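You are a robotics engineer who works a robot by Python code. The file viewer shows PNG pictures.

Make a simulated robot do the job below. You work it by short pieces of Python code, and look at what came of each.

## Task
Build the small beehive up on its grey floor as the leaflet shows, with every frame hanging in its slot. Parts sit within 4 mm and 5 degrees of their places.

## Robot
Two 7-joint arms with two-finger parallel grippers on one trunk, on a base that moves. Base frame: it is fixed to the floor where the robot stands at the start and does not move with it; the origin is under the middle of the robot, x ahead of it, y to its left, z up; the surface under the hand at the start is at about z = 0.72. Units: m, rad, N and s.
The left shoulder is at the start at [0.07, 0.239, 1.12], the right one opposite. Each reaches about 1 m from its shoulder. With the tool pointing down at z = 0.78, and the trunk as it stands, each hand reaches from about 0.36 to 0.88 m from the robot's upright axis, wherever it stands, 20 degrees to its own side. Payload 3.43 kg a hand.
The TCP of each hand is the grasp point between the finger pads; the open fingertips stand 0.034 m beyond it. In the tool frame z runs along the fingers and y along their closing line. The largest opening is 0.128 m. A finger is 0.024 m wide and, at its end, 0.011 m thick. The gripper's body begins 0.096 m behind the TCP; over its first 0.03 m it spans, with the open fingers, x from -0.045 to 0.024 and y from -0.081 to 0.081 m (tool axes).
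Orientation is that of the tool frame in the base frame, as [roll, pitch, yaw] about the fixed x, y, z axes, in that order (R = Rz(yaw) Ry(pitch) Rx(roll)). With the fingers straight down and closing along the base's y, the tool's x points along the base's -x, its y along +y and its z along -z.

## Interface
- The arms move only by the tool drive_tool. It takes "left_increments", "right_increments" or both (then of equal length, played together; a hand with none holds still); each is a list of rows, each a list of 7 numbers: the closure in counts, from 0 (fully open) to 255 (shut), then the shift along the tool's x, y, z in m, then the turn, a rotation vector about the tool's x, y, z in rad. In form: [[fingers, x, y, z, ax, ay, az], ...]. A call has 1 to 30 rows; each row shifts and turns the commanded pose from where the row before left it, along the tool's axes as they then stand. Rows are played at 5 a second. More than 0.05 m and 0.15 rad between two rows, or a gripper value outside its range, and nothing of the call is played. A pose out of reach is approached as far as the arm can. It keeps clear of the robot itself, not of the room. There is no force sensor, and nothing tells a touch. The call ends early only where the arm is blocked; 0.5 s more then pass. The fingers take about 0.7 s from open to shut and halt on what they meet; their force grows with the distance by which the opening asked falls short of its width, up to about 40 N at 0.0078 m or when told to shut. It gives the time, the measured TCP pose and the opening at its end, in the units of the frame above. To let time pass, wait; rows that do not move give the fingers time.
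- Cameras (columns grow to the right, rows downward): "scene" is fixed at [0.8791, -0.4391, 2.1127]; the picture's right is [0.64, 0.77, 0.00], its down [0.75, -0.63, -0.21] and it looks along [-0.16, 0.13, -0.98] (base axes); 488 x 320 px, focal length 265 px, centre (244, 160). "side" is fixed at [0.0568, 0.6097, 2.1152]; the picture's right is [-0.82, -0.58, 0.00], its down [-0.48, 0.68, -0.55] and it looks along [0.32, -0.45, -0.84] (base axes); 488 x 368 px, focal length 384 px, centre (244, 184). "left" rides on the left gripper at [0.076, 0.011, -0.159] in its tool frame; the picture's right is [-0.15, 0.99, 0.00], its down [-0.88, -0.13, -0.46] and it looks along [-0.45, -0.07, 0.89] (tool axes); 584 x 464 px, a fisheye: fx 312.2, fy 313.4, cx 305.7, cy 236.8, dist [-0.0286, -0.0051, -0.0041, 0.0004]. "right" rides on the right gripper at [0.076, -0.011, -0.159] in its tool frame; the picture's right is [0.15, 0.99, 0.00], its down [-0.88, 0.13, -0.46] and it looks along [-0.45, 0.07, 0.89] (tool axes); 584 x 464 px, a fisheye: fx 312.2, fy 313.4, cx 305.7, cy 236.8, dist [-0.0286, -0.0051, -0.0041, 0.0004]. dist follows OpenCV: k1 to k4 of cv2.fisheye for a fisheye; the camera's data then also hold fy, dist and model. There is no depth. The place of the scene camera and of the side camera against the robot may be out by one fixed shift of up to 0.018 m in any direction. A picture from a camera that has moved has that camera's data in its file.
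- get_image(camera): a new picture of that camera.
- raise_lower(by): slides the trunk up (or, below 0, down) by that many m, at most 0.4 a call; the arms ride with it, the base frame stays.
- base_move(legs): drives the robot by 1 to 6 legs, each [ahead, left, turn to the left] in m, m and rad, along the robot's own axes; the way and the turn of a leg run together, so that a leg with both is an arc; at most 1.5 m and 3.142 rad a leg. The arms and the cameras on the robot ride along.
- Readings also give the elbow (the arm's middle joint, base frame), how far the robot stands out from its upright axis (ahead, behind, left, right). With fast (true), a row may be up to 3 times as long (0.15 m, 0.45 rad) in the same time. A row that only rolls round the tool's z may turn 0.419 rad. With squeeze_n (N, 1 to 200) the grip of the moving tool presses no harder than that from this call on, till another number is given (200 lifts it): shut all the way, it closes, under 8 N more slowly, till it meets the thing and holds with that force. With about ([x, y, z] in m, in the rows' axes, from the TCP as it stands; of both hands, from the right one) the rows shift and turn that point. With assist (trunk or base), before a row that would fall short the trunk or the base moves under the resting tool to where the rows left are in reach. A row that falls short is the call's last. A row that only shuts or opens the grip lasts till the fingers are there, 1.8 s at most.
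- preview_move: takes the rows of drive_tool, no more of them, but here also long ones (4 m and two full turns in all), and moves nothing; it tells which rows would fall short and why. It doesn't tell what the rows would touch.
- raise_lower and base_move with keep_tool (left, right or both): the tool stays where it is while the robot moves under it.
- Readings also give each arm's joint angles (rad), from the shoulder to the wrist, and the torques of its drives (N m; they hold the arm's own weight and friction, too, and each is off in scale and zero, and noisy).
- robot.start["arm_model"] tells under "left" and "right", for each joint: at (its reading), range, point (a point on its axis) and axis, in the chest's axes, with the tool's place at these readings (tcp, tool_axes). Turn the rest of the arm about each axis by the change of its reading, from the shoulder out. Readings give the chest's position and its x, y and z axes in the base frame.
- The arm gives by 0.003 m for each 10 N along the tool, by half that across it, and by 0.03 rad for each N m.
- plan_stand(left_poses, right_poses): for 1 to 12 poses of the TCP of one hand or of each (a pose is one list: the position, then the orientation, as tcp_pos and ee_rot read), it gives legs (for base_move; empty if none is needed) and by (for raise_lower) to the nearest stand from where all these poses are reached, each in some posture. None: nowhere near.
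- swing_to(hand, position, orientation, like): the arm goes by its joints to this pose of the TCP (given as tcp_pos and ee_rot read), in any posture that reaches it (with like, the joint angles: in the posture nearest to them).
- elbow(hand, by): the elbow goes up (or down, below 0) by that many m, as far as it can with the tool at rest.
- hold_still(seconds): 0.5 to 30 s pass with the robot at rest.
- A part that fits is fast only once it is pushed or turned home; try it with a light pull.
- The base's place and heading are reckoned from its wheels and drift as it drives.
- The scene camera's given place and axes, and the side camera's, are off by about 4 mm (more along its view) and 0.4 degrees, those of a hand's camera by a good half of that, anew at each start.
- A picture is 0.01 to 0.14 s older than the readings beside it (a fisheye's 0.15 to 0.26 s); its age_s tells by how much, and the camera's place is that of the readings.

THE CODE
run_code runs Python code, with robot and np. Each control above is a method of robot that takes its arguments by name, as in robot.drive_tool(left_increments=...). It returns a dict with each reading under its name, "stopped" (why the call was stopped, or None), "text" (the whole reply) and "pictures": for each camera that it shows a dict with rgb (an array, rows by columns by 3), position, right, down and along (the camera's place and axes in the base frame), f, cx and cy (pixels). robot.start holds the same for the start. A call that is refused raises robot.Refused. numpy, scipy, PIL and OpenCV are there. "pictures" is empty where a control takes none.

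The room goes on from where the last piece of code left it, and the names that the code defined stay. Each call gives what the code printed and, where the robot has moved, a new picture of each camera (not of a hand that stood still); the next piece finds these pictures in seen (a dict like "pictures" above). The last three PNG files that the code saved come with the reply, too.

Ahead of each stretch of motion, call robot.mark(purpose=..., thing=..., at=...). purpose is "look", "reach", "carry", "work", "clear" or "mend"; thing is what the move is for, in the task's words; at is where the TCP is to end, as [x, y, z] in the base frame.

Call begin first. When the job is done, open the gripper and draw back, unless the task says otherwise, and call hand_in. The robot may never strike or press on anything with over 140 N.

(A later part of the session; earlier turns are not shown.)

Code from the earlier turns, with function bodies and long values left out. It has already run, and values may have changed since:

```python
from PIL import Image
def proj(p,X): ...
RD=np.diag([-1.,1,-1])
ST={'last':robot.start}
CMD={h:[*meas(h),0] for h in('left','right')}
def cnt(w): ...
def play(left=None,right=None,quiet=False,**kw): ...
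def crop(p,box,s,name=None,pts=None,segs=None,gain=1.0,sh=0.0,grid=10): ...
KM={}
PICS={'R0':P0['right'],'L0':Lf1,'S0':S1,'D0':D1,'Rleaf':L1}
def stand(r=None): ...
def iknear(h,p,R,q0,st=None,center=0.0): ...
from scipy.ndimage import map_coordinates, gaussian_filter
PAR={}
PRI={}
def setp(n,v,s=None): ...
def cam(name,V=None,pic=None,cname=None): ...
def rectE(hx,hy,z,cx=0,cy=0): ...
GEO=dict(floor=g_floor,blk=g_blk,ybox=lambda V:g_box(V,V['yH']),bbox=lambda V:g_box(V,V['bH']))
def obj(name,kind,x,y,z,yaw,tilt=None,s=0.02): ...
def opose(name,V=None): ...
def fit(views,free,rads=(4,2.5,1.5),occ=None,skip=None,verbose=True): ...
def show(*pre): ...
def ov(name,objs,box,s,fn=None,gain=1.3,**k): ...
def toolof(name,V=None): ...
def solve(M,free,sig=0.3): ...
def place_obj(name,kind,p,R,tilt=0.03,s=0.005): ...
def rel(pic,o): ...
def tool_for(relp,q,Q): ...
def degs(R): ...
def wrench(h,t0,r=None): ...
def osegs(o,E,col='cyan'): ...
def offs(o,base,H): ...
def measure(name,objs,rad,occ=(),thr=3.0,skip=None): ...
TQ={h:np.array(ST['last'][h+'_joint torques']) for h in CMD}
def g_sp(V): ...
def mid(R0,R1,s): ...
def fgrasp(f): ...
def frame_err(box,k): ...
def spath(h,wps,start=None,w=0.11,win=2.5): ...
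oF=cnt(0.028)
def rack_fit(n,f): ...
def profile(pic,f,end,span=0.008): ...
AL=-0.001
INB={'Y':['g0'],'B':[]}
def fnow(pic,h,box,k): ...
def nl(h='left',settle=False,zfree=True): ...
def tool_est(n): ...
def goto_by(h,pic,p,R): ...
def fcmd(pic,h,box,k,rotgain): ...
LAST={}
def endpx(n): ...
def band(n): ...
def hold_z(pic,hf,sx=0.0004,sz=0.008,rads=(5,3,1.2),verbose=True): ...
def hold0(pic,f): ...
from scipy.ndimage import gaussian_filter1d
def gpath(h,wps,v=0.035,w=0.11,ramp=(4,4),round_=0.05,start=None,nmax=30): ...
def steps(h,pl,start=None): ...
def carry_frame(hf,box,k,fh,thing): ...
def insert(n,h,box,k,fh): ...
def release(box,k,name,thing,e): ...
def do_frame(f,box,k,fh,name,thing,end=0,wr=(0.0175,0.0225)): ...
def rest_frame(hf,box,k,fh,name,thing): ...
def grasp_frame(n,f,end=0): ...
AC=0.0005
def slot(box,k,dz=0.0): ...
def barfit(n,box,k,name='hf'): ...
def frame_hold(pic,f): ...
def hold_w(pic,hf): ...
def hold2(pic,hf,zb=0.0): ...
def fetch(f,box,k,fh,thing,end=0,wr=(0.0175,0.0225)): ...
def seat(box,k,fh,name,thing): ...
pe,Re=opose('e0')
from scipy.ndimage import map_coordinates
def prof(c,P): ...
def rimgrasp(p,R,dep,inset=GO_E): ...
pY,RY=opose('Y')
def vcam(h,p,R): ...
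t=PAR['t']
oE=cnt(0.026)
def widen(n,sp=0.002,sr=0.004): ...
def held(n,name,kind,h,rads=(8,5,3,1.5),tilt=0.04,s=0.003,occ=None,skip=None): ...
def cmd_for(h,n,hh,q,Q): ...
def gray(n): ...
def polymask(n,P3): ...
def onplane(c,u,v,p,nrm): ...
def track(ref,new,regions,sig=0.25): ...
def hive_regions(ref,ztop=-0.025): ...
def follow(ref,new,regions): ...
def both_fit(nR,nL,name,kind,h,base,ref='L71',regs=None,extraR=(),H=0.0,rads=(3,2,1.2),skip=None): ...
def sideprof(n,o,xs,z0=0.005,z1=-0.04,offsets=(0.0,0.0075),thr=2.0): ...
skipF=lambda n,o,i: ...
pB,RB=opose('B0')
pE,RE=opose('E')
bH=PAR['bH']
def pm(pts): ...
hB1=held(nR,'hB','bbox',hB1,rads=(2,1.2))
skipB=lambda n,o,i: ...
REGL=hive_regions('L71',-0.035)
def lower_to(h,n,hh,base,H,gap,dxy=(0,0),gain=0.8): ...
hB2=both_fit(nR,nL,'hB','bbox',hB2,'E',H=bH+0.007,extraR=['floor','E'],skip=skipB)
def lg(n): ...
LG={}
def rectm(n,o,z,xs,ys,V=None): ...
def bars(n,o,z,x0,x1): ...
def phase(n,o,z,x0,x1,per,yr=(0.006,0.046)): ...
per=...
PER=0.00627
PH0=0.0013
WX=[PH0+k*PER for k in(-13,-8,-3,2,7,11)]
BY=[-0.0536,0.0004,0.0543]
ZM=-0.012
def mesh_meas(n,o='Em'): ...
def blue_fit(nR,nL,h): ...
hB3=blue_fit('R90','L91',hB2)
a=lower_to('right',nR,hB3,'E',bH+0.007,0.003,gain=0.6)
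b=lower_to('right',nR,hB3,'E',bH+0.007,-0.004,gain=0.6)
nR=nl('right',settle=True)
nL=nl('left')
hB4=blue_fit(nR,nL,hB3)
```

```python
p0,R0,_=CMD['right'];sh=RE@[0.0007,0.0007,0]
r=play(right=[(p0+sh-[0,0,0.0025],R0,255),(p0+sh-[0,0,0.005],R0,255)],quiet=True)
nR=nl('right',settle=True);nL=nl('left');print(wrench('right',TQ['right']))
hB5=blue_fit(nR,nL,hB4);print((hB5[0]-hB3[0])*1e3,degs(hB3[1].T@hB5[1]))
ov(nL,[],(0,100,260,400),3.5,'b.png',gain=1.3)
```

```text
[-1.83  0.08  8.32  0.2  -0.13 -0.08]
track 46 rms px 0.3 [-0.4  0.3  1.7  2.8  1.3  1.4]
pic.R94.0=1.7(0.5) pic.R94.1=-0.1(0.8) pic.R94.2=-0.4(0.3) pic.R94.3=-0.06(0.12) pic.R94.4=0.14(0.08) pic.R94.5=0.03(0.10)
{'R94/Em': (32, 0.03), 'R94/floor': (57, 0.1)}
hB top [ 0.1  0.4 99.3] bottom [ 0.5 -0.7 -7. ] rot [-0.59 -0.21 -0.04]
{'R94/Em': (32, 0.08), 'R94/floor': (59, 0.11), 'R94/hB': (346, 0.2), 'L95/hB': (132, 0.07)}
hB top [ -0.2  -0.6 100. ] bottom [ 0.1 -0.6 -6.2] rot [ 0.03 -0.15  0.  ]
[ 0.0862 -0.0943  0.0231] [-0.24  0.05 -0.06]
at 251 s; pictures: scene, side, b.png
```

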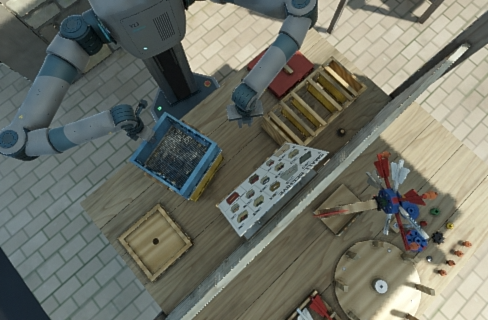

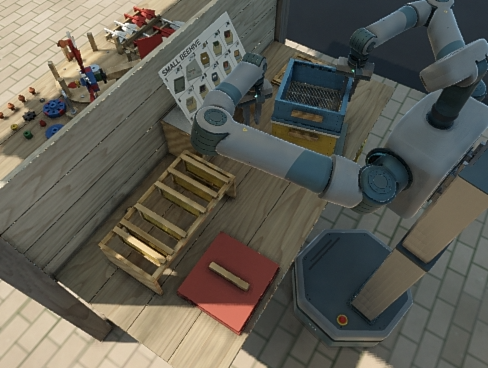

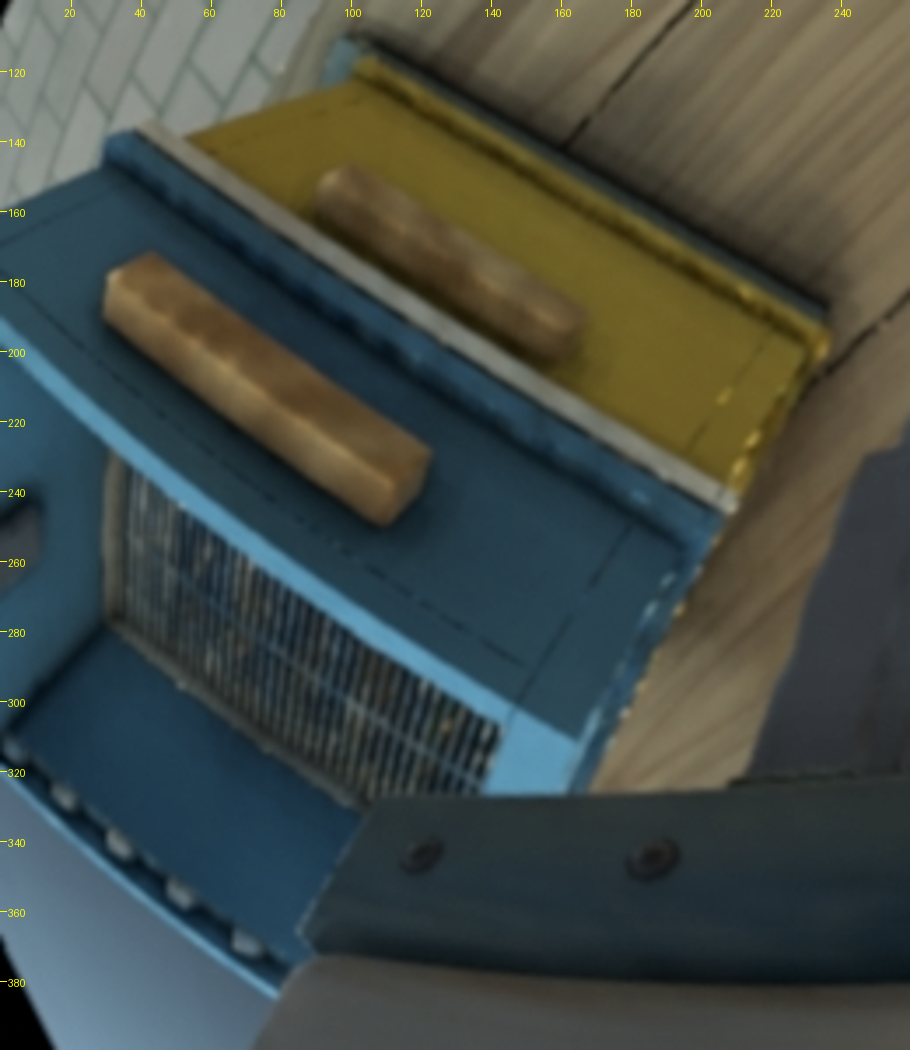

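```python
p0,R0,_=CMD['right']
robot.mark(purpose='clear',thing='blue box',at=(p0+[0,0,0.07]).tolist())
play(right=[(p0+[0,0,0.001],R0,cnt(0.03))]*3+[(p0+[0,0,u],R0,cnt(0.03)) for u in(0.012,0.035,0.06,0.072)],quiet=True)
nR=nl('right');nL=nl('left')
place_obj('B','bbox',*opose('hB'),0.01,0.003)
follow('L71',nL,REGL)
for i in range(6): setp(f'pic.{nR}.{i}',0,0.004 if i<3 else 0.005)
fit({nR:['B']},['pic.'],rads=(6,4,2),verbose=False,skip=lambda n,o,i:i>=8)
keep={k:PRI[k] for k in PRI if k.startswith(f'pic.{nL}.')}
for k in keep: PRI[k]=(PAR[k],None)
for it in range(3): o=solve(mesh_meas(nR)+measure(nR,['floor'],2,occ=['B','Y'],skip=skipF)+measure(nR,['B'],1.5,skip=lambda n,o,i:i>=8)+measure(nL,['B'],2,skip=lambda n,o,i:i>=8),['pic.','B.'])
PRI.update(keep);print(o);offs('B','E',0.1);show('B.')
ov(nR,['B'],(200,0,584,340),3,'a.png',gain=1.5)
ims=[]
for n,f in(('L53','f10'),('L64','f7'),('L44','f2')):
    widen(n);fit({n:[f]},['pic.'],rads=(3,1.5),verbose=False)
    sg=osegs(f,rectE(0.116,0.01,0),'red')+osegs(f,[((-0.102,s_*0.01,-0.089),(0.102,s_*0.01,-0.089)) for s_ in(1,-1)],'cyan')+osegs(f,[((-0.102,s_*0.01,-0.0095),(0.102,s_*0.01,-0.0095)) for s_ in(1,-1)],'lime')
    u=int(proj(cam(n),opose(f)[0])[0]);ims.append(crop(cam(n),(u-70,10,u+50,250),4,None,segs=sg,gain=2.2,grid=20))
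Image.fromarray(np.hstack(ims)).save('b.png')
```

```text
track 48 rms px 0.25 [0.2 0.4 1.6 2.4 2.4 0.3]
{'R96/Em': (32, 0.04), 'R96/floor': (55, 0.12), 'R96/B': (433, 0.12), 'L97/B': (132, 0.05)}
B top [  0.7  -0.2 100.3] bottom [1.  0.1 0.3] rot [ 0.15 -0.19  0.08]
B.x=488.2(0.3) B.y=-495.5(0.3) B.z=1047.2(0.3) B.a=0.23(0.10) B.b=-0.06(0.12) B.c=17.82(0.10)
at 254 s; pictures: scene, right, side, a.png, b.png
```

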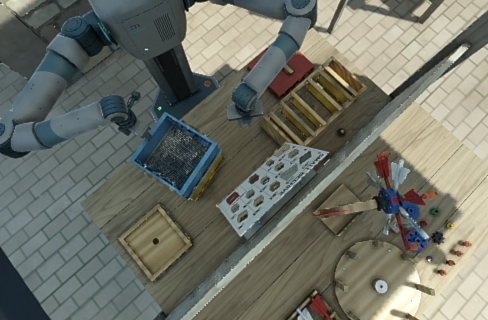

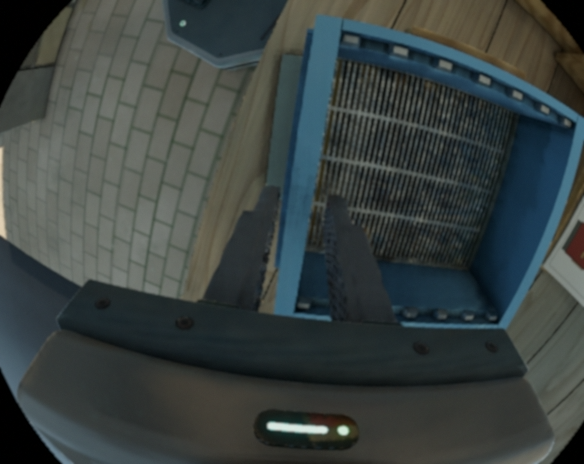

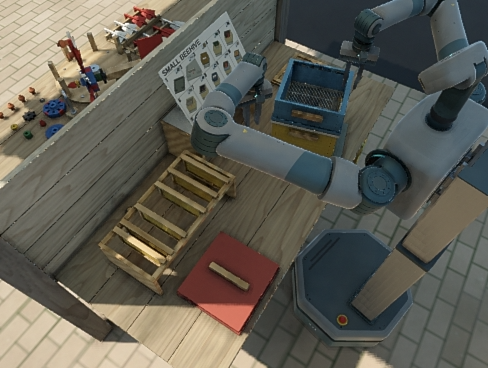

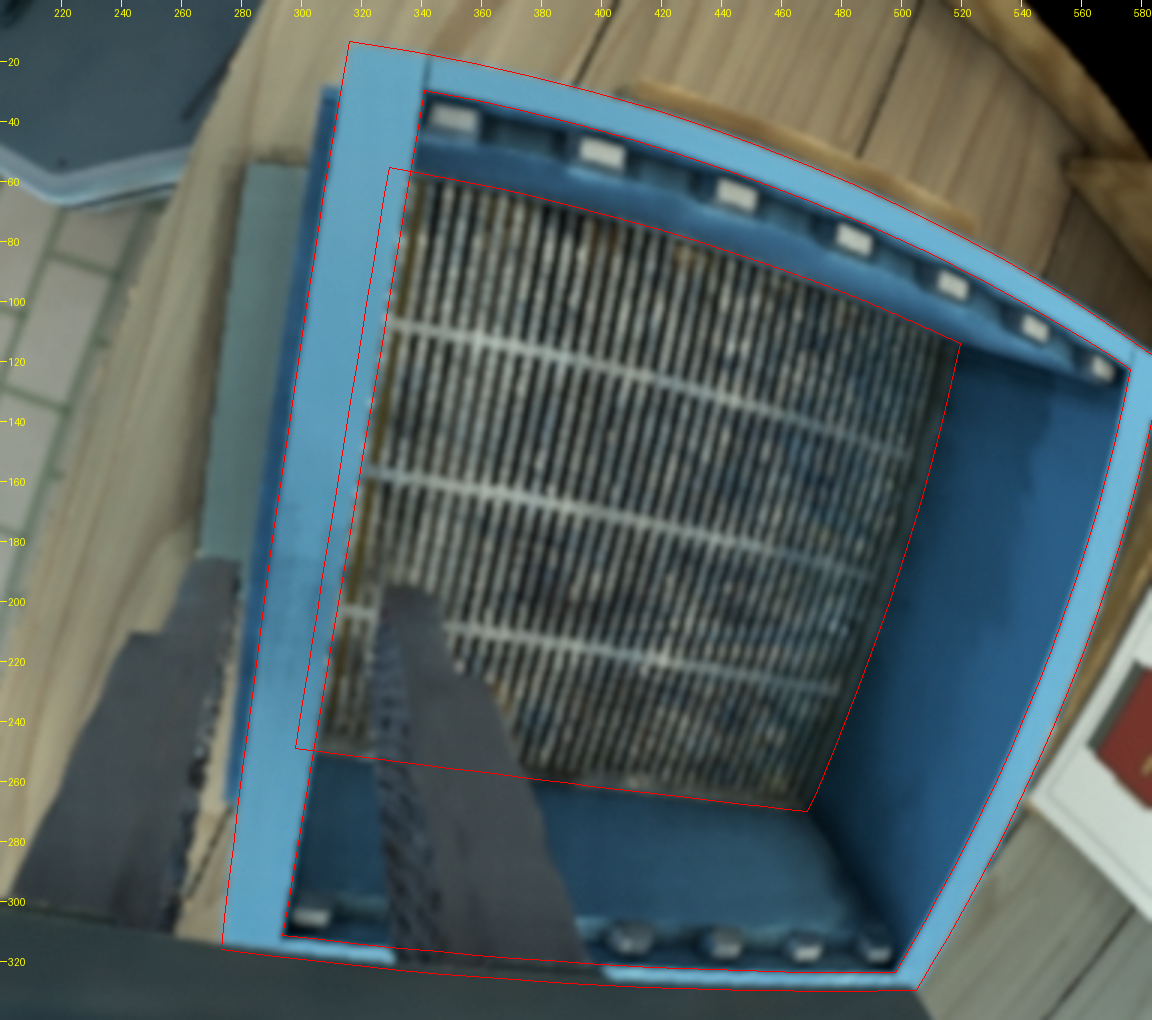

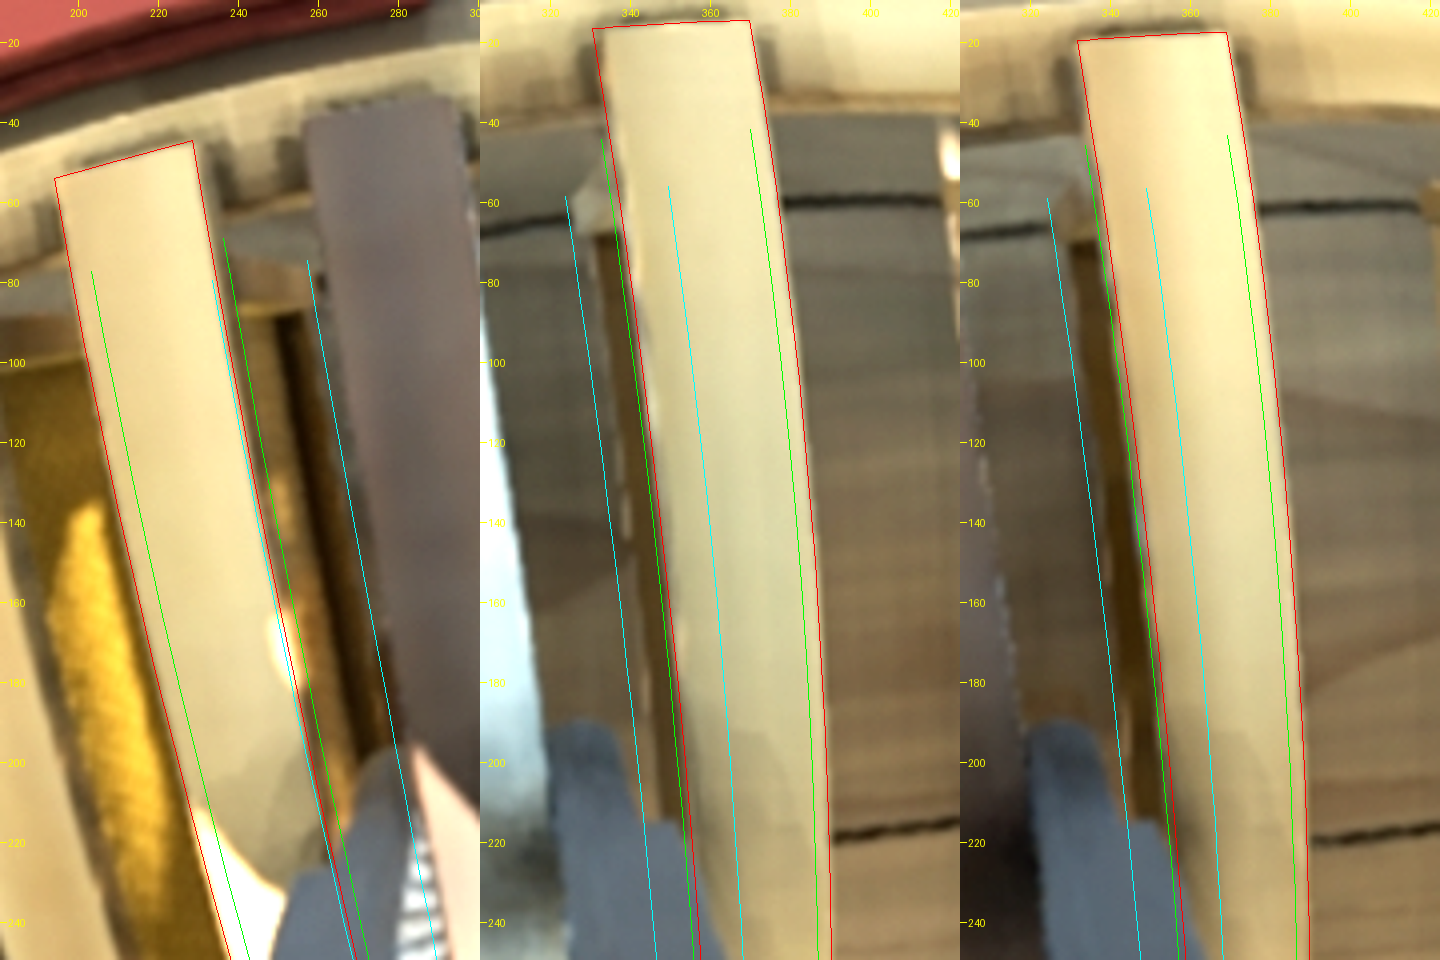

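```python
obj('B','bbox',0.4879,-0.4955,1.047,17.78,None,0.003);PAR['bH']=0.0997
st=np.array(stand(),float);print(st)
qL=ST['last']['left_joint angles'];qR=ST['last']['right_joint angles']
for dz in(0,0.06,0.1):
    s2=st+[0,0,dz,0];print('dz',dz)
    for k in(0,5):
        q,Q=slot('B',k)
        for up in(0.0,0.125):
            qq,e=iknear('left',q+[0,0,0.003+up],Q@RD,qL,s2);print('  slot',k,up,qq.round(2),round(e,4))
    for f in('f0','f10'):
        for up in(0,0.13):
            p,R=fgrasp(f);qq,e=iknear('left',p+[0,0,up],R,qL,s2);print('  ',f,up,qq.round(2),round(e,4))
    for nm,(p,R) in dict(crown=rimgrasp(np.r_[pe[:2],0.746],Re,0.01),top=rimgrasp(np.r_[pY[:2],1.10],RY,0.01),up=rimgrasp(np.r_[pe[:2],1.10],Re,0.01)).items():
        qq,e=iknear('right',p,R,qR,s2);print('  ',nm,qq.round(2),round(e,4))
print(KM['left']['rg'].T)
```

```text
[-0.0149 -0.2299  1.2626 -0.177 ]
dz 0
Traceback (most recent call last):
  File "code118", line 10, in <module>
    qq,e=iknear('left',q+[0,0,0.003+up],Q@RD,qL,s2);print('  slot',k,up,qq.round(2),round(e,4))
         ~~~~~~^^^^^^^^^^^^^^^^^^^^^^^^^^^^^^^^^^^^
  File "code15", line 12, in iknear
    st=st or stand();C=Rz(st[3]);Q,e,P_=ikb(h,C.T@(np.array(p)-st[:3]),C.T@R,np.array([q0],float),50,center);return Q[0],e[0]
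       ^^^^^^^^^^^^^
ValueError: The truth value of an array with more than one element is ambiguous. Use a.any() or a.all()
at 254 s; pictures: none, as the robot has not moved
```

```python
for dz in(0,0.06,0.1):
    s2=list(st+[0,0,dz,0]);print('dz',dz)
    for k in(0,5):
        q,Q=slot('B',k)
        for up in(0.0,0.125):
            qq,e=iknear('left',q+[0,0,0.003+up],Q@RD,qL,s2);print('  slot',k,up,qq.round(2),round(e,4))
    for f in('f0','f10'):
        for up in(0,0.13):
            p,R=fgrasp(f);qq,e=iknear('left',p+[0,0,up],R,qL,s2);print('  ',f,up,qq.round(2),round(e,4))
    for nm,(p,R) in dict(crown=rimgrasp(np.r_[pe[:2],0.746],Re,0.01),top=rimgrasp(np.r_[pY[:2],1.10],RY,0.01),up=rimgrasp(np.r_[pe[:2],1.10],Re,0.01)).items():
        qq,e=iknear('right',p,R,qR,s2);print('  ',nm,qq.round(2),round(e,4))
print(KM['left']['rg'].T)
```

```text
dz 0
  slot 0 0.0 [ 1.72 -0.07 -1.76  1.21  1.79 -1.44  0.17] 0.0
  slot 0 0.125 [ 1.88 -0.09 -1.67  1.12  1.91 -1.6   0.11] 0.0
  slot 5 0.0 [ 1.77 -0.21 -1.73  1.51  1.78 -1.39  0.61] 0.0
  slot 5 0.125 [ 1.94 -0.2  -1.59  1.44  1.95 -1.53  0.54] 0.0
   f0 0 [ 1.58  0.76 -2.    1.49  1.62 -1.16  0.94] 0.0
   f0 0.13 [ 1.78  0.8  -1.95  1.56  1.72 -1.35  0.94] 0.0
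   f10 0 [ 1.6   1.15 -2.11  1.02  1.87 -1.14  0.02] 0.0
   f10 0.13 [ 1.85  1.22 -2.06  1.11  1.76 -1.42  0.08] 0.0
   crown [ 1.22  0.8  -1.69  0.91  1.61 -1.13  1.47] 0.0
   top [ 1.8   0.92 -1.53  2.32  1.82 -1.64  2.5 ] 0.0
   up [ 1.73  0.94 -1.58  1.17  1.61 -1.72  1.58] 0.0
dz 0.06
  slot 0 0.0 [ 1.64 -0.08 -1.81  1.2   1.73 -1.38  0.18] 0.0
  slot 0 0.125 [ 1.81 -0.08 -1.71  1.18  1.85 -1.52  0.15] 0.0
  slot 5 0.0 [ 1.68 -0.23 -1.8   1.51  1.7  -1.33  0.62] 0.0
  slot 5 0.125 [ 1.86 -0.2  -1.65  1.49  1.87 -1.46  0.58] 0.0
   f0 0 [ 1.49  0.72 -2.02  1.42  1.59 -1.07  0.93] 0.0
   f0 0.13 [ 1.69  0.79 -1.97  1.55  1.67 -1.26  0.95] 0.0
   f10 0 [ 1.46  1.09 -2.12  0.92  1.95 -1.04 -0.04] 0.0
   f10 0.13 [ 1.74  1.2  -2.09  1.09  1.8  -1.29  0.06] 0.0
   crown [ 1.12  0.7  -1.68  0.71  1.65 -1.05  1.36] 0.0
   top [ 1.69  0.93 -1.6   2.36  1.67 -1.57  2.51] 0.0
   up [ 1.64  0.96 -1.6   1.2   1.6  -1.62  1.59] 0.0
dz 0.1
  slot 0 0.0 [ 1.59 -0.09 -1.84  1.19  1.69 -1.33  0.17] 0.0
  slot 0 0.125 [ 1.75 -0.07 -1.74  1.2   1.81 -1.47  0.16] 0.0
  slot 5 0.0 [ 1.63 -0.24 -1.85  1.49  1.65 -1.29  0.63] 0.0
  slot 5 0.125 [ 1.8  -0.21 -1.7   1.51  1.82 -1.41  0.6 ] 0.0
   f0 0 [ 1.43  0.69 -2.03  1.35  1.58 -1.01  0.91] 0.0
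   f0 0.13 [ 1.63  0.78 -1.99  1.52  1.64 -1.2   0.95] 0.0
   f10 0 [ 1.35  1.03 -2.1   0.82  2.02 -0.99 -0.09] 0.0
   f10 0.13 [ 1.66  1.17 -2.11  1.05  1.84 -1.2   0.04] 0.0
   crown [ 1.05  0.59 -1.65  0.49  1.71 -1.02  1.22] 0.0
   top [ 1.61  0.93 -1.64  2.36  1.57 -1.53  2.52] 0.0
   up [ 1.59  0.96 -1.62  1.21  1.59 -1.55  1.59] 0.0
[[-1.1519 -0.4014 -2.5656  0.0349 -2.8623 -2.0071 -3.002 ]
 [ 2.9671  2.5656  2.5656  2.5133  2.8623  2.0071  3.002 ]]
at 254 s; pictures: none, as the robot has not moved
```

```python
FH=0.089
obj('C0','ring',pB[0],pB[1],pB[2]-0.0995,np.degrees(PAR['B0.c']),None,0.004)
gpC,gRC=rimgrasp(*opose('C0'),0.0105,t/2)
pR,RR,_=CMD['right'];pL,RL,_=CMD['left']
pr=gpath('right',[([0.49,-0.77,pR[2]],mid(RR,gRC,0.7),oE),(gpC+[0,0,0.12],gRC,oE),(gpC+[0,0,0.028],gRC,oE)],v=0.045,ramp=(3,4),round_=0.07)
gp,gR=fgrasp('f0')
pl=gpath('left',[([0.615,-0.03,1.03],mid(RL,gR,0.8),oF),(gp+[0,0,0.085],gR,oF),(gp+[0,0,0.04],gR,oF)],v=0.024,ramp=(3,4),round_=0.04)
print(steps('right',pr),steps('left',pl))
robot.mark(purpose='reach',thing='honey frame',at=gp.tolist())
r=play(left=pl,right=pr,quiet=True);print(r['stopped'])
n=nl(settle=True);widen(n);nR=nl('right');rack_fit(n,'f0')
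ov(n,['f0','f2'],(160,0,440,330),3,'a.png',gain=1.3);ov(nR,['C0'],(200,0,584,340),3,'b.png',gain=1.4)
```

```text
(17, np.float64(0.0442), np.float64(0.031)) (17, np.float64(0.0227), np.float64(0.062))
None
L98 f0 moved [ 0.1 -0.1  0. ] yaw 2.63
at 259 s; pictures: scene, right, left, side, a.png, b.png
```

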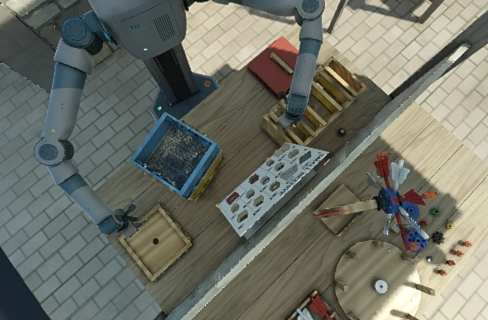

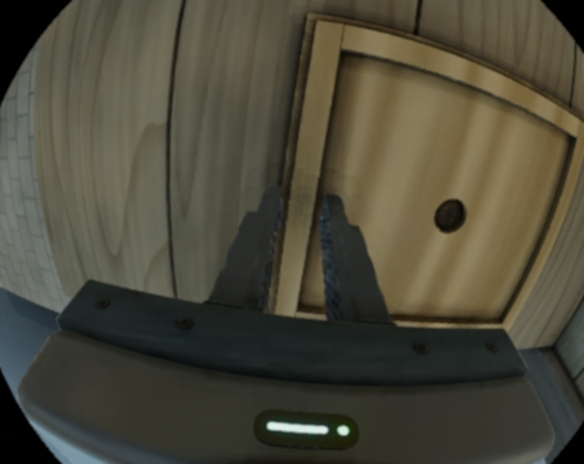

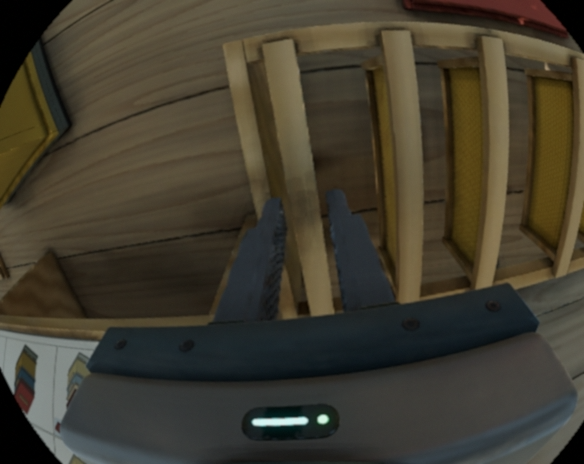

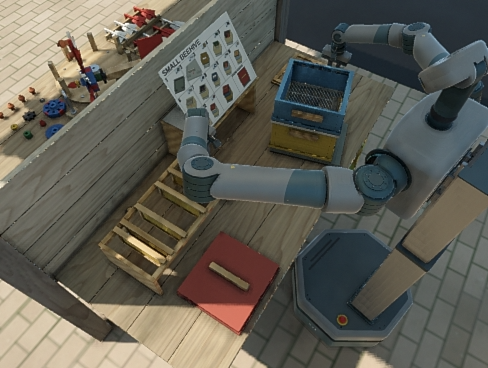

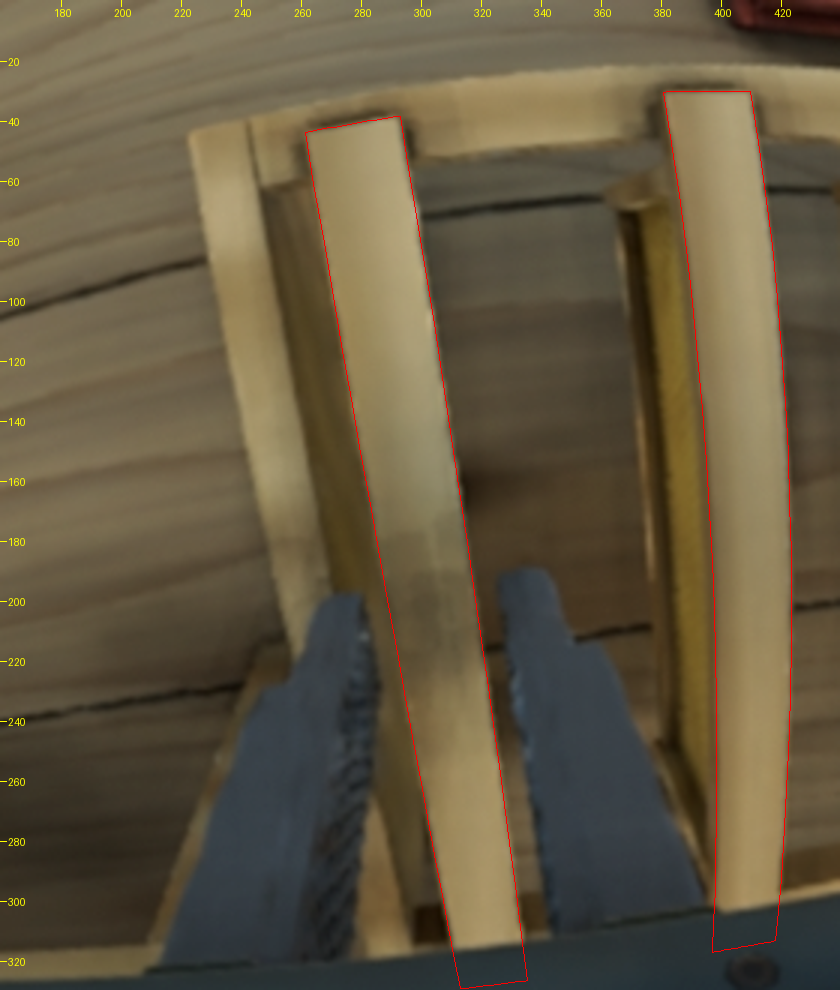

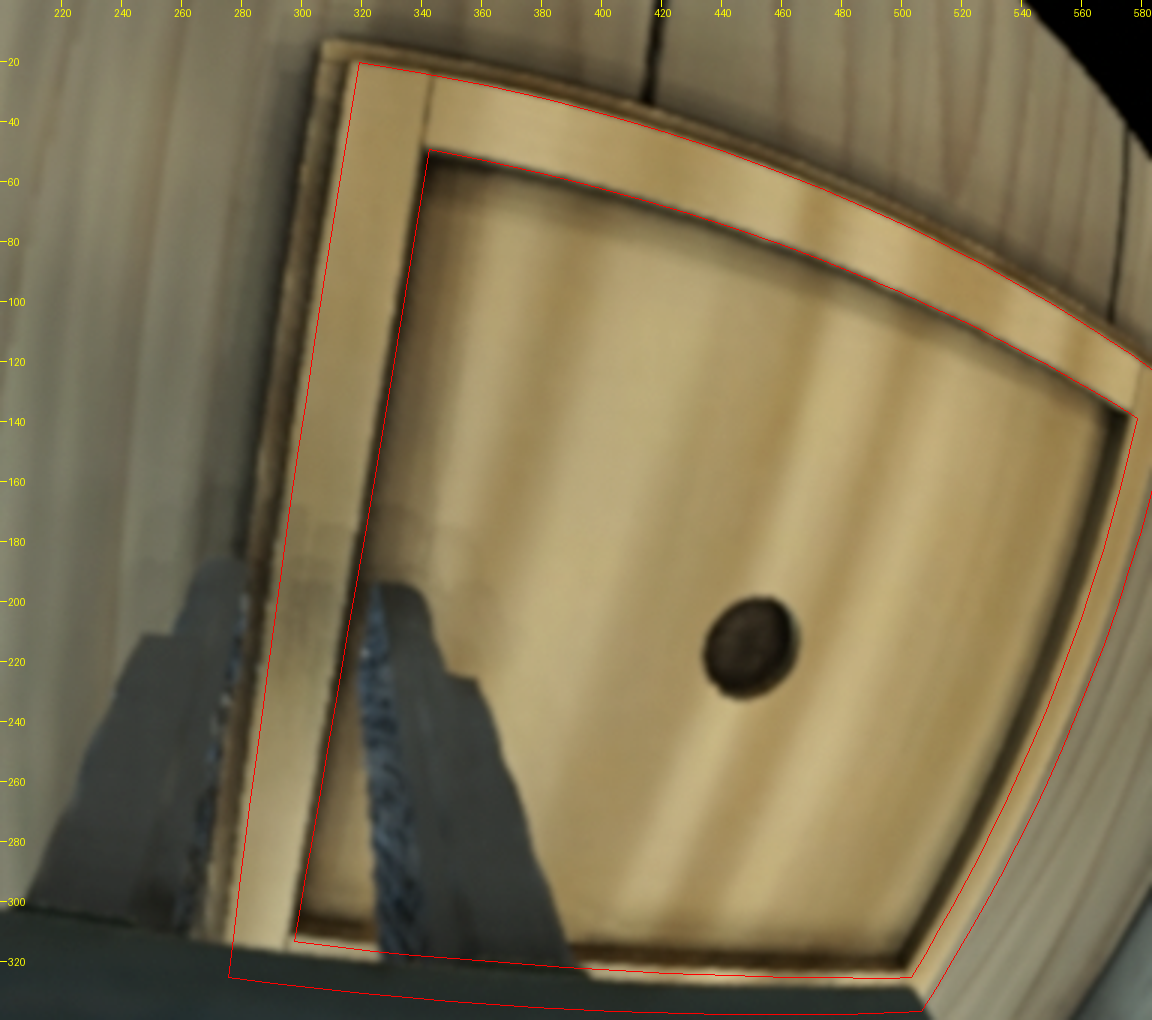

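```python
def carry_frame(hf,box,k,fh,thing):
    p0,R0,_=CMD['left'];q,Q=slot(box,k);tp,tR=tool_for(hf,q,Q)
    robot.mark(purpose='carry',thing=thing,at=tp.tolist())
    zc=p0[2]+fh+0.045
    play(left=gpath('left',[(np.r_[p0[:2],zc],R0,255)],v=0.035,ramp=(2,3)),quiet=True);n0=nl();h=hold2(n0,hf);LAST['nlift']=n0
    if ST['last']['left_grip_width']<0.011 or h[0][2]>0.024: return n0,h
    zt=tp[2]+fh+0.034
    if p0[1]>0.12: y1=min(0.06,p0[1]-0.1);w=[([0.60,y1,zc+(zt-zc)*(p0[1]-y1+0.03)/(p0[1]+0.23)],mid(R0,tR,0.27),255)]
    else: w=[([0.585,max(p0[1]-0.06,-0.035),zc+0.4*(zt-zc)],mid(R0,tR,0.1),255)]
    w+=[([min(0.565,0.5*(0.57+tp[0])),-0.20,zt],mid(R0,tR,0.58),255),(np.r_[tp[:2],zt-0.008],tR,255)]
    pl=gpath('left',w,v=0.034,ramp=(6,5),round_=0.07);print(steps('left',pl))
    r=play(left=pl,quiet=True);print('width',r['left_grip_width'],'stopped',r['stopped'])
    n=nl();return n,hold2(n,hf)
def fnow(pic,h,box,k):
    widen(pic,0.002,0.003)
    p,R=toolof(pic);place_obj('hf','fr',p+R@h[0],R@h[1],0.003,0.0007)
    fit({pic:[box]},['pic.'],rads=(7,4,2,1.2),occ={pic:['hf']+INB[box]},verbose=False,skip=lambda n,o,i:i>=8)
    p,R=toolof(pic);place_obj('hf','fr',p+R@h[0],R@h[1],0.003,0.0007)
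    e,ro=frame_err(box,k);e=e-[0,AL,0];print(pic,'off (across,along,up)',(e*1e3).round(1),'rot',np.degrees(ro).round(2),'pic',np.round([PAR[f'pic.{pic}.{i}']*1e3 for i in range(6)],1));return e,ro
def fetch2(n,f,box,k,fh,thing,end=0,wr=(0.0175,0.0225)):
    out=grasp_frame(n,f,end)
    if out is None: print('grasp blocked');return
    ng,hf=out;LAST.update(hf=hf,ng=ng,zb=0.0)
    if not wr[0]<ST['last']['left_grip_width']<wr[1]: print('odd width');return
    print('z by width at grasp',round(hold_w(ng,hf)[0][2]*1e3,1))
    n,h1=carry_frame(hf,box,k,fh,thing);LAST.update(n=n,h=h1);fnow(n,h1,box,k)
    B=(200,0,380,330);Image.fromarray(np.hstack([ov(ng,[],B,2.4,gain=1.3),ov(n,['hf',box],(120,0,480,330),2.4,gain=1.3)])).save('a.png');return True
fetch2(n,'f0','B',0,FH,'honey frame',end=-1)
```

```text
corr [  1.8  -0.7 -40.8] [-0.25 -0.01  0.12]
down F [ 4.5  -3.26 -0.56  0.87  1.17 -0.07] z err 0.0
width 0.0191
hold [-1.   0.3  2.6] [ 0.   -0.06  0.06]
z by width at grasp 3.2
L101 slide by width -0.3 y 0.1 [ 0.   -0.06  0.05]
L101 hold [-0.4  0.1  2.6] [ 0.   -0.06  0.07]
(23, np.float64(0.0333), np.float64(0.108))
width 0.0191 stopped None
L102 slide by width -2.0 y 0.0 [-0.   -0.06  0.12]
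L102 hold [-0.6 -0.1  2.2] [-0.   -0.06  0.14]
L102 off (across,along,up) [ -1.5   1.  113.9] rot [0.28 0.1  0.1 ] pic [ 0.1 -0.2  0.2 -1.5  0.2  0.9]
at 269 s; pictures: scene, left, side, a.png
```

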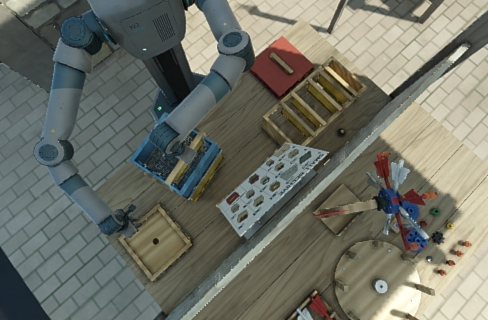

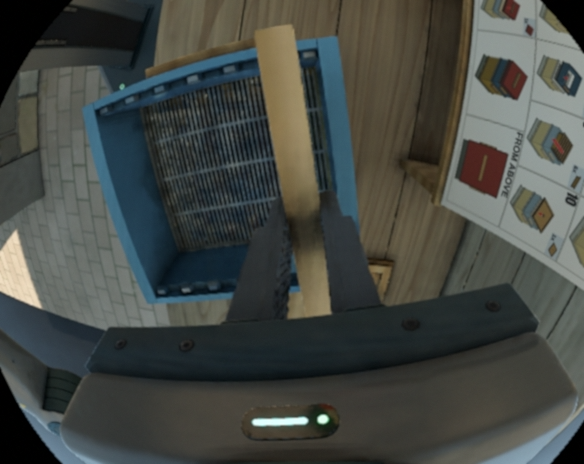

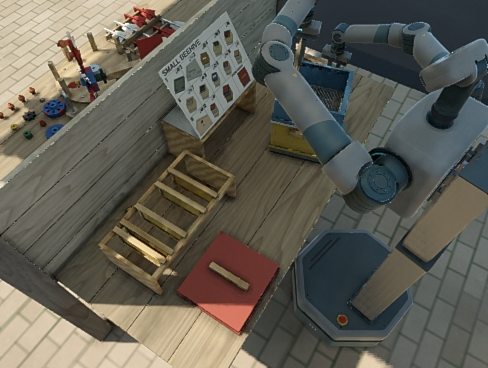

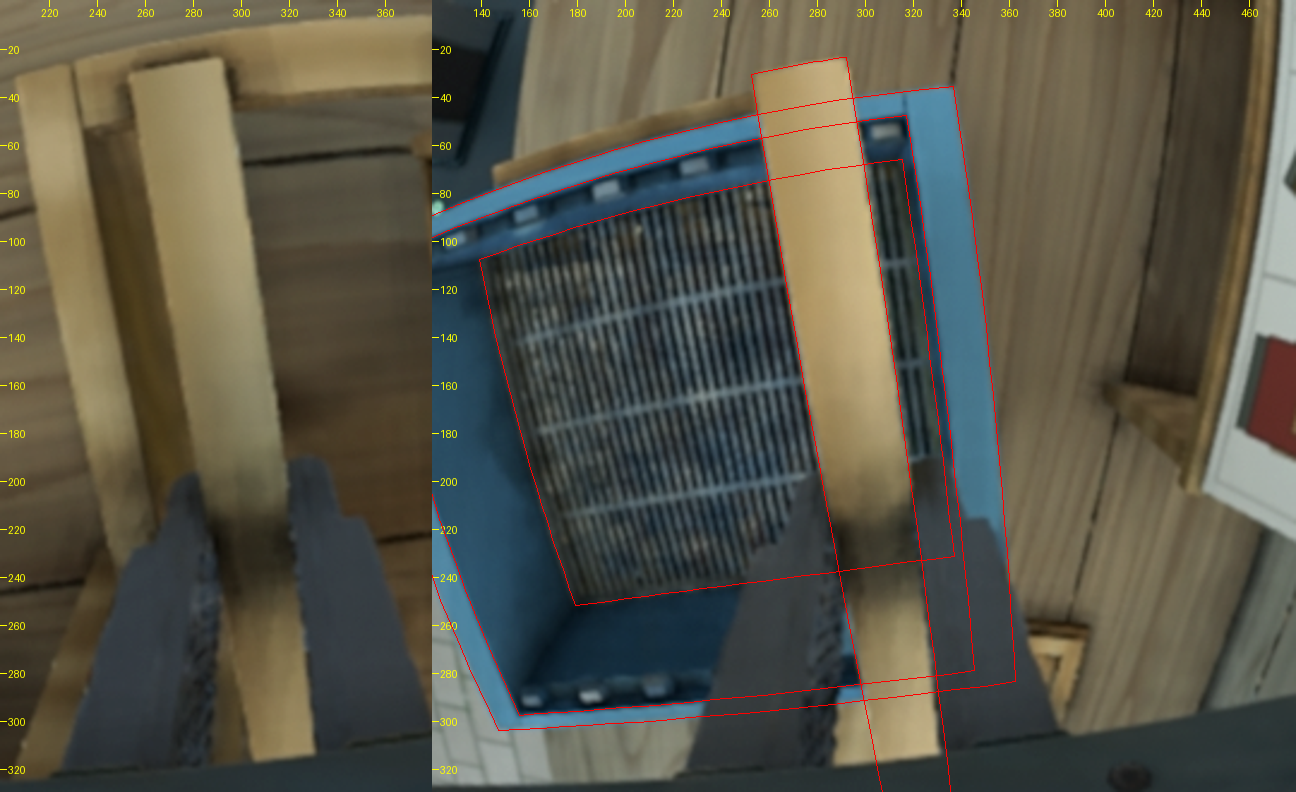

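```python
def seat(box,k,fh,name,thing):
    n2,e,F,sh=insert(LAST['n'],LAST['h'],box,k,fh);LAST.update(n=n2,e=e);B=(150,0,450,330)
    ims=[ov(n2,[],B,2.3,gain=1.4)];ok=False
    if e[2]<-0.0028 and sh<0.0016 and F[2]<14:
        n=release(box,k,name,thing,e);widen(n,0.003,0.003);fit({n:[box]},['pic.'],rads=(8,5,2,1.2),occ={n:INB[box]},verbose=False,skip=lambda n,o,i:i>=8);barfit(n,box,k)
        ims.append(crop(cam(n),B,2.3,None,segs=osegs(box,rectE(0.010,0.115,-0.005,(2.5-k)*0.036+AC,0),'cyan'),gain=1.4,grid=20));ok=True
    else: print('NOT RELEASED')
    Image.fromarray(np.hstack(ims)).save('b.png');return ok
seat('B',0,FH,'h0','honey frame')
```

```text
L102 off (across,along,up) [ -1.5   1.  113.9] rot [0.28 0.1  0.1 ] pic [ 0.1 -0.2  0.2 -1.5  0.2  0.9]
L103 off (across,along,up) [-0.9  2.  17.6] rot [ 0.06 -0.3   0.02] pic [-0.3 -0.3  0.   1.  -1.8  0.3]
z in hand by width 3.2 used 2.2
L104 off (across,along,up) [-0.3  0.4 14.5] rot [ 0.04 -0.34  0.04] pic [-0.6 -0.   1.6  1.1 -0.6 -0.8]
L105 off (across,along,up) [-0.3 -1.2 -3.2] rot [-0.05 -0.31 -0.12] pic [-0.9 -0.3  0.2  1.8 -1.5 -0. ]
L105 hold [-0.7 -0.   2.2] [-0.   -0.06  0.15]
F [ 0.93  0.34  3.11 -0.5   0.28 -0.19] shift in hand [-0.1  0.1  0. ]
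0 near [-1.2 -0.  -1.7] far [-1.3  0.  -0.3]
at 276 s; pictures: scene, left, side, b.png
```

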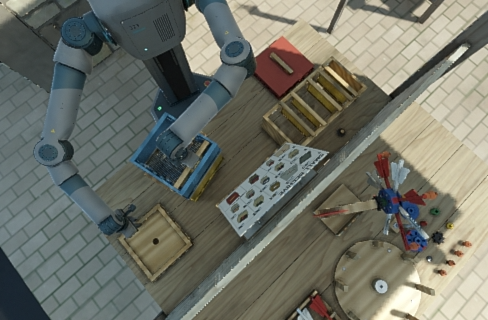

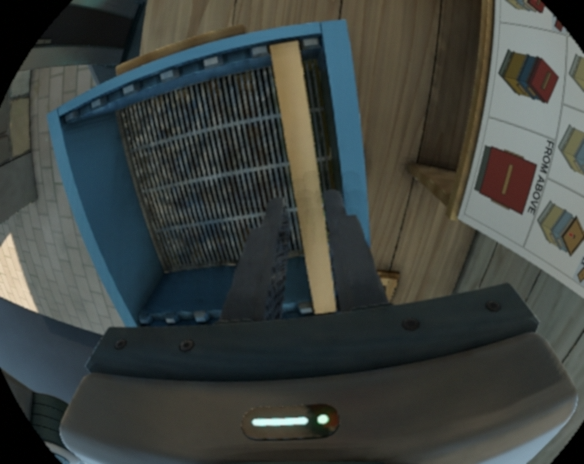

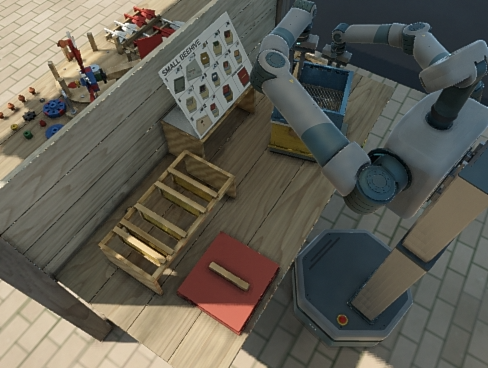

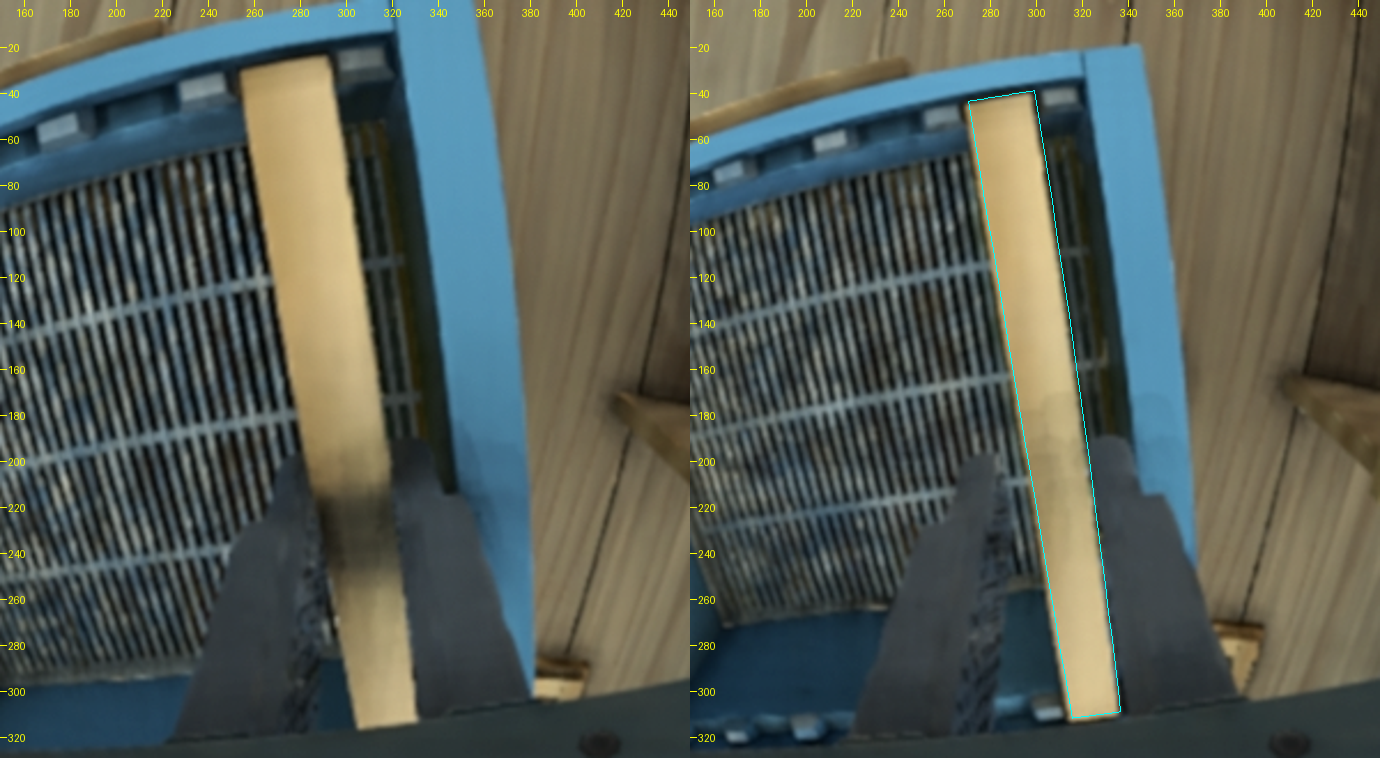

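```python
def reach_frame(f,thing):
    gp,gR=fgrasp(f);pL,RL,_=CMD['left'];zt=max(pL[2],0.99)
    w=[([min(0.58,0.5*(pL[0]+0.59)),-0.25,zt],mid(RL,gR,0.38),oF,0.048)]
    if gp[1]>0.1: w+=[([0.61,0.02,0.5*(zt+0.985)],mid(RL,gR,0.8),oF,0.048)]
    else: w+=[([0.60,gp[1]-0.06,0.3*zt+0.7*0.985],mid(RL,gR,0.92),oF,0.048)]
    w+=[(gp+[0,0,0.088],gR,oF,0.045),(gp+[0,0,0.043],gR,oF,0.03)]
    robot.mark(purpose='reach',thing=thing,at=gp.tolist())
    r=play(left=spath('left',w,w=0.14,win=2),quiet=True);n=nl();widen(n,0.0015,0.002);rack_fit(n,f);return n
def honey(f,k):
    n=reach_frame(f,'honey frame')
    if not fetch2(n,f,'B',k,FH,'honey frame'): return
    h1,hf=LAST['h'],LAST['hf']
    if CMD['left'][0][1]<-0.3 and ST['last']['left_grip_width']>0.017 and abs(h1[0][0]-hf[0][0])<0.003 and abs(h1[0][2]-hf[0][2])<0.002 and abs(h1[0][1])<0.001:
        return seat('B',k,FH,f'h{k}','honey frame')
    print('NOT INSERTED')
honey('f2',1)
```

```text
L107 f2 moved [-0. -0. -0.] yaw 2.59
corr [  2.7  -0.2 -43.2] [-0.05 -0.15  0.01]
down F [ 1.49 -2.71 -1.01  0.71  0.35  0.05] z err -2.3
width 0.0188
hold [-0.4  0.3  1. ] [ 0.   -0.17  0.06]
z by width at grasp 3.6
L109 slide by width 2.3 y 0.1 [ 0.   -0.17 -0.01]
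L109 hold [-0.6  0.2  1.6] [-0.   -0.17  0.  ]
(25, np.float64(0.0325), np.float64(0.091))
width 0.0188 stopped None
L110 slide by width 0.7 y -0.1 [ 0.   -0.17  0.05]
L110 hold [-0.6 -0.1  1.2] [-0.   -0.17  0.08]
L110 off (across,along,up) [ -4.5  -0.4 114.4] rot [ 0.05 -0.03  0.09] pic [-1.3 -1.8 -0.2 -1.   1.9  2.7]
L110 off (across,along,up) [ -4.5  -0.4 114.4] rot [ 0.05 -0.03  0.09] pic [-1.3 -1.8 -0.2 -1.   1.9  2.7]
L111 off (across,along,up) [ 0.1  2.1 17.3] rot [ 0.14 -0.15  0.1 ] pic [-2.  -0.5 -0.6  0.4  1.   0.5]
z in hand by width 3.3 used 1.2
L112 off (across,along,up) [-0.5 -0.6 14.4] rot [ 0.17 -0.13  0.07] pic [-2.3 -0.7 -0.3  0.6 -0.1 -0.1]
L113 off (across,along,up) [-1.2  1.3 -2.4] rot [ 0.03 -0.29  0.12] pic [-2.7 -0.8 -1.8  0.4  0.  -0.4]
L113 hold [ 0.5 -0.   1.2] [ 0.   -0.17  0.08]
F [ 1.34 -0.66  7.06  0.15  0.35 -0.07] shift in hand [ 1.1  0.1 -0. ]
NOT RELEASED
at 295 s; pictures: scene, left, side, a.png, b.png
```

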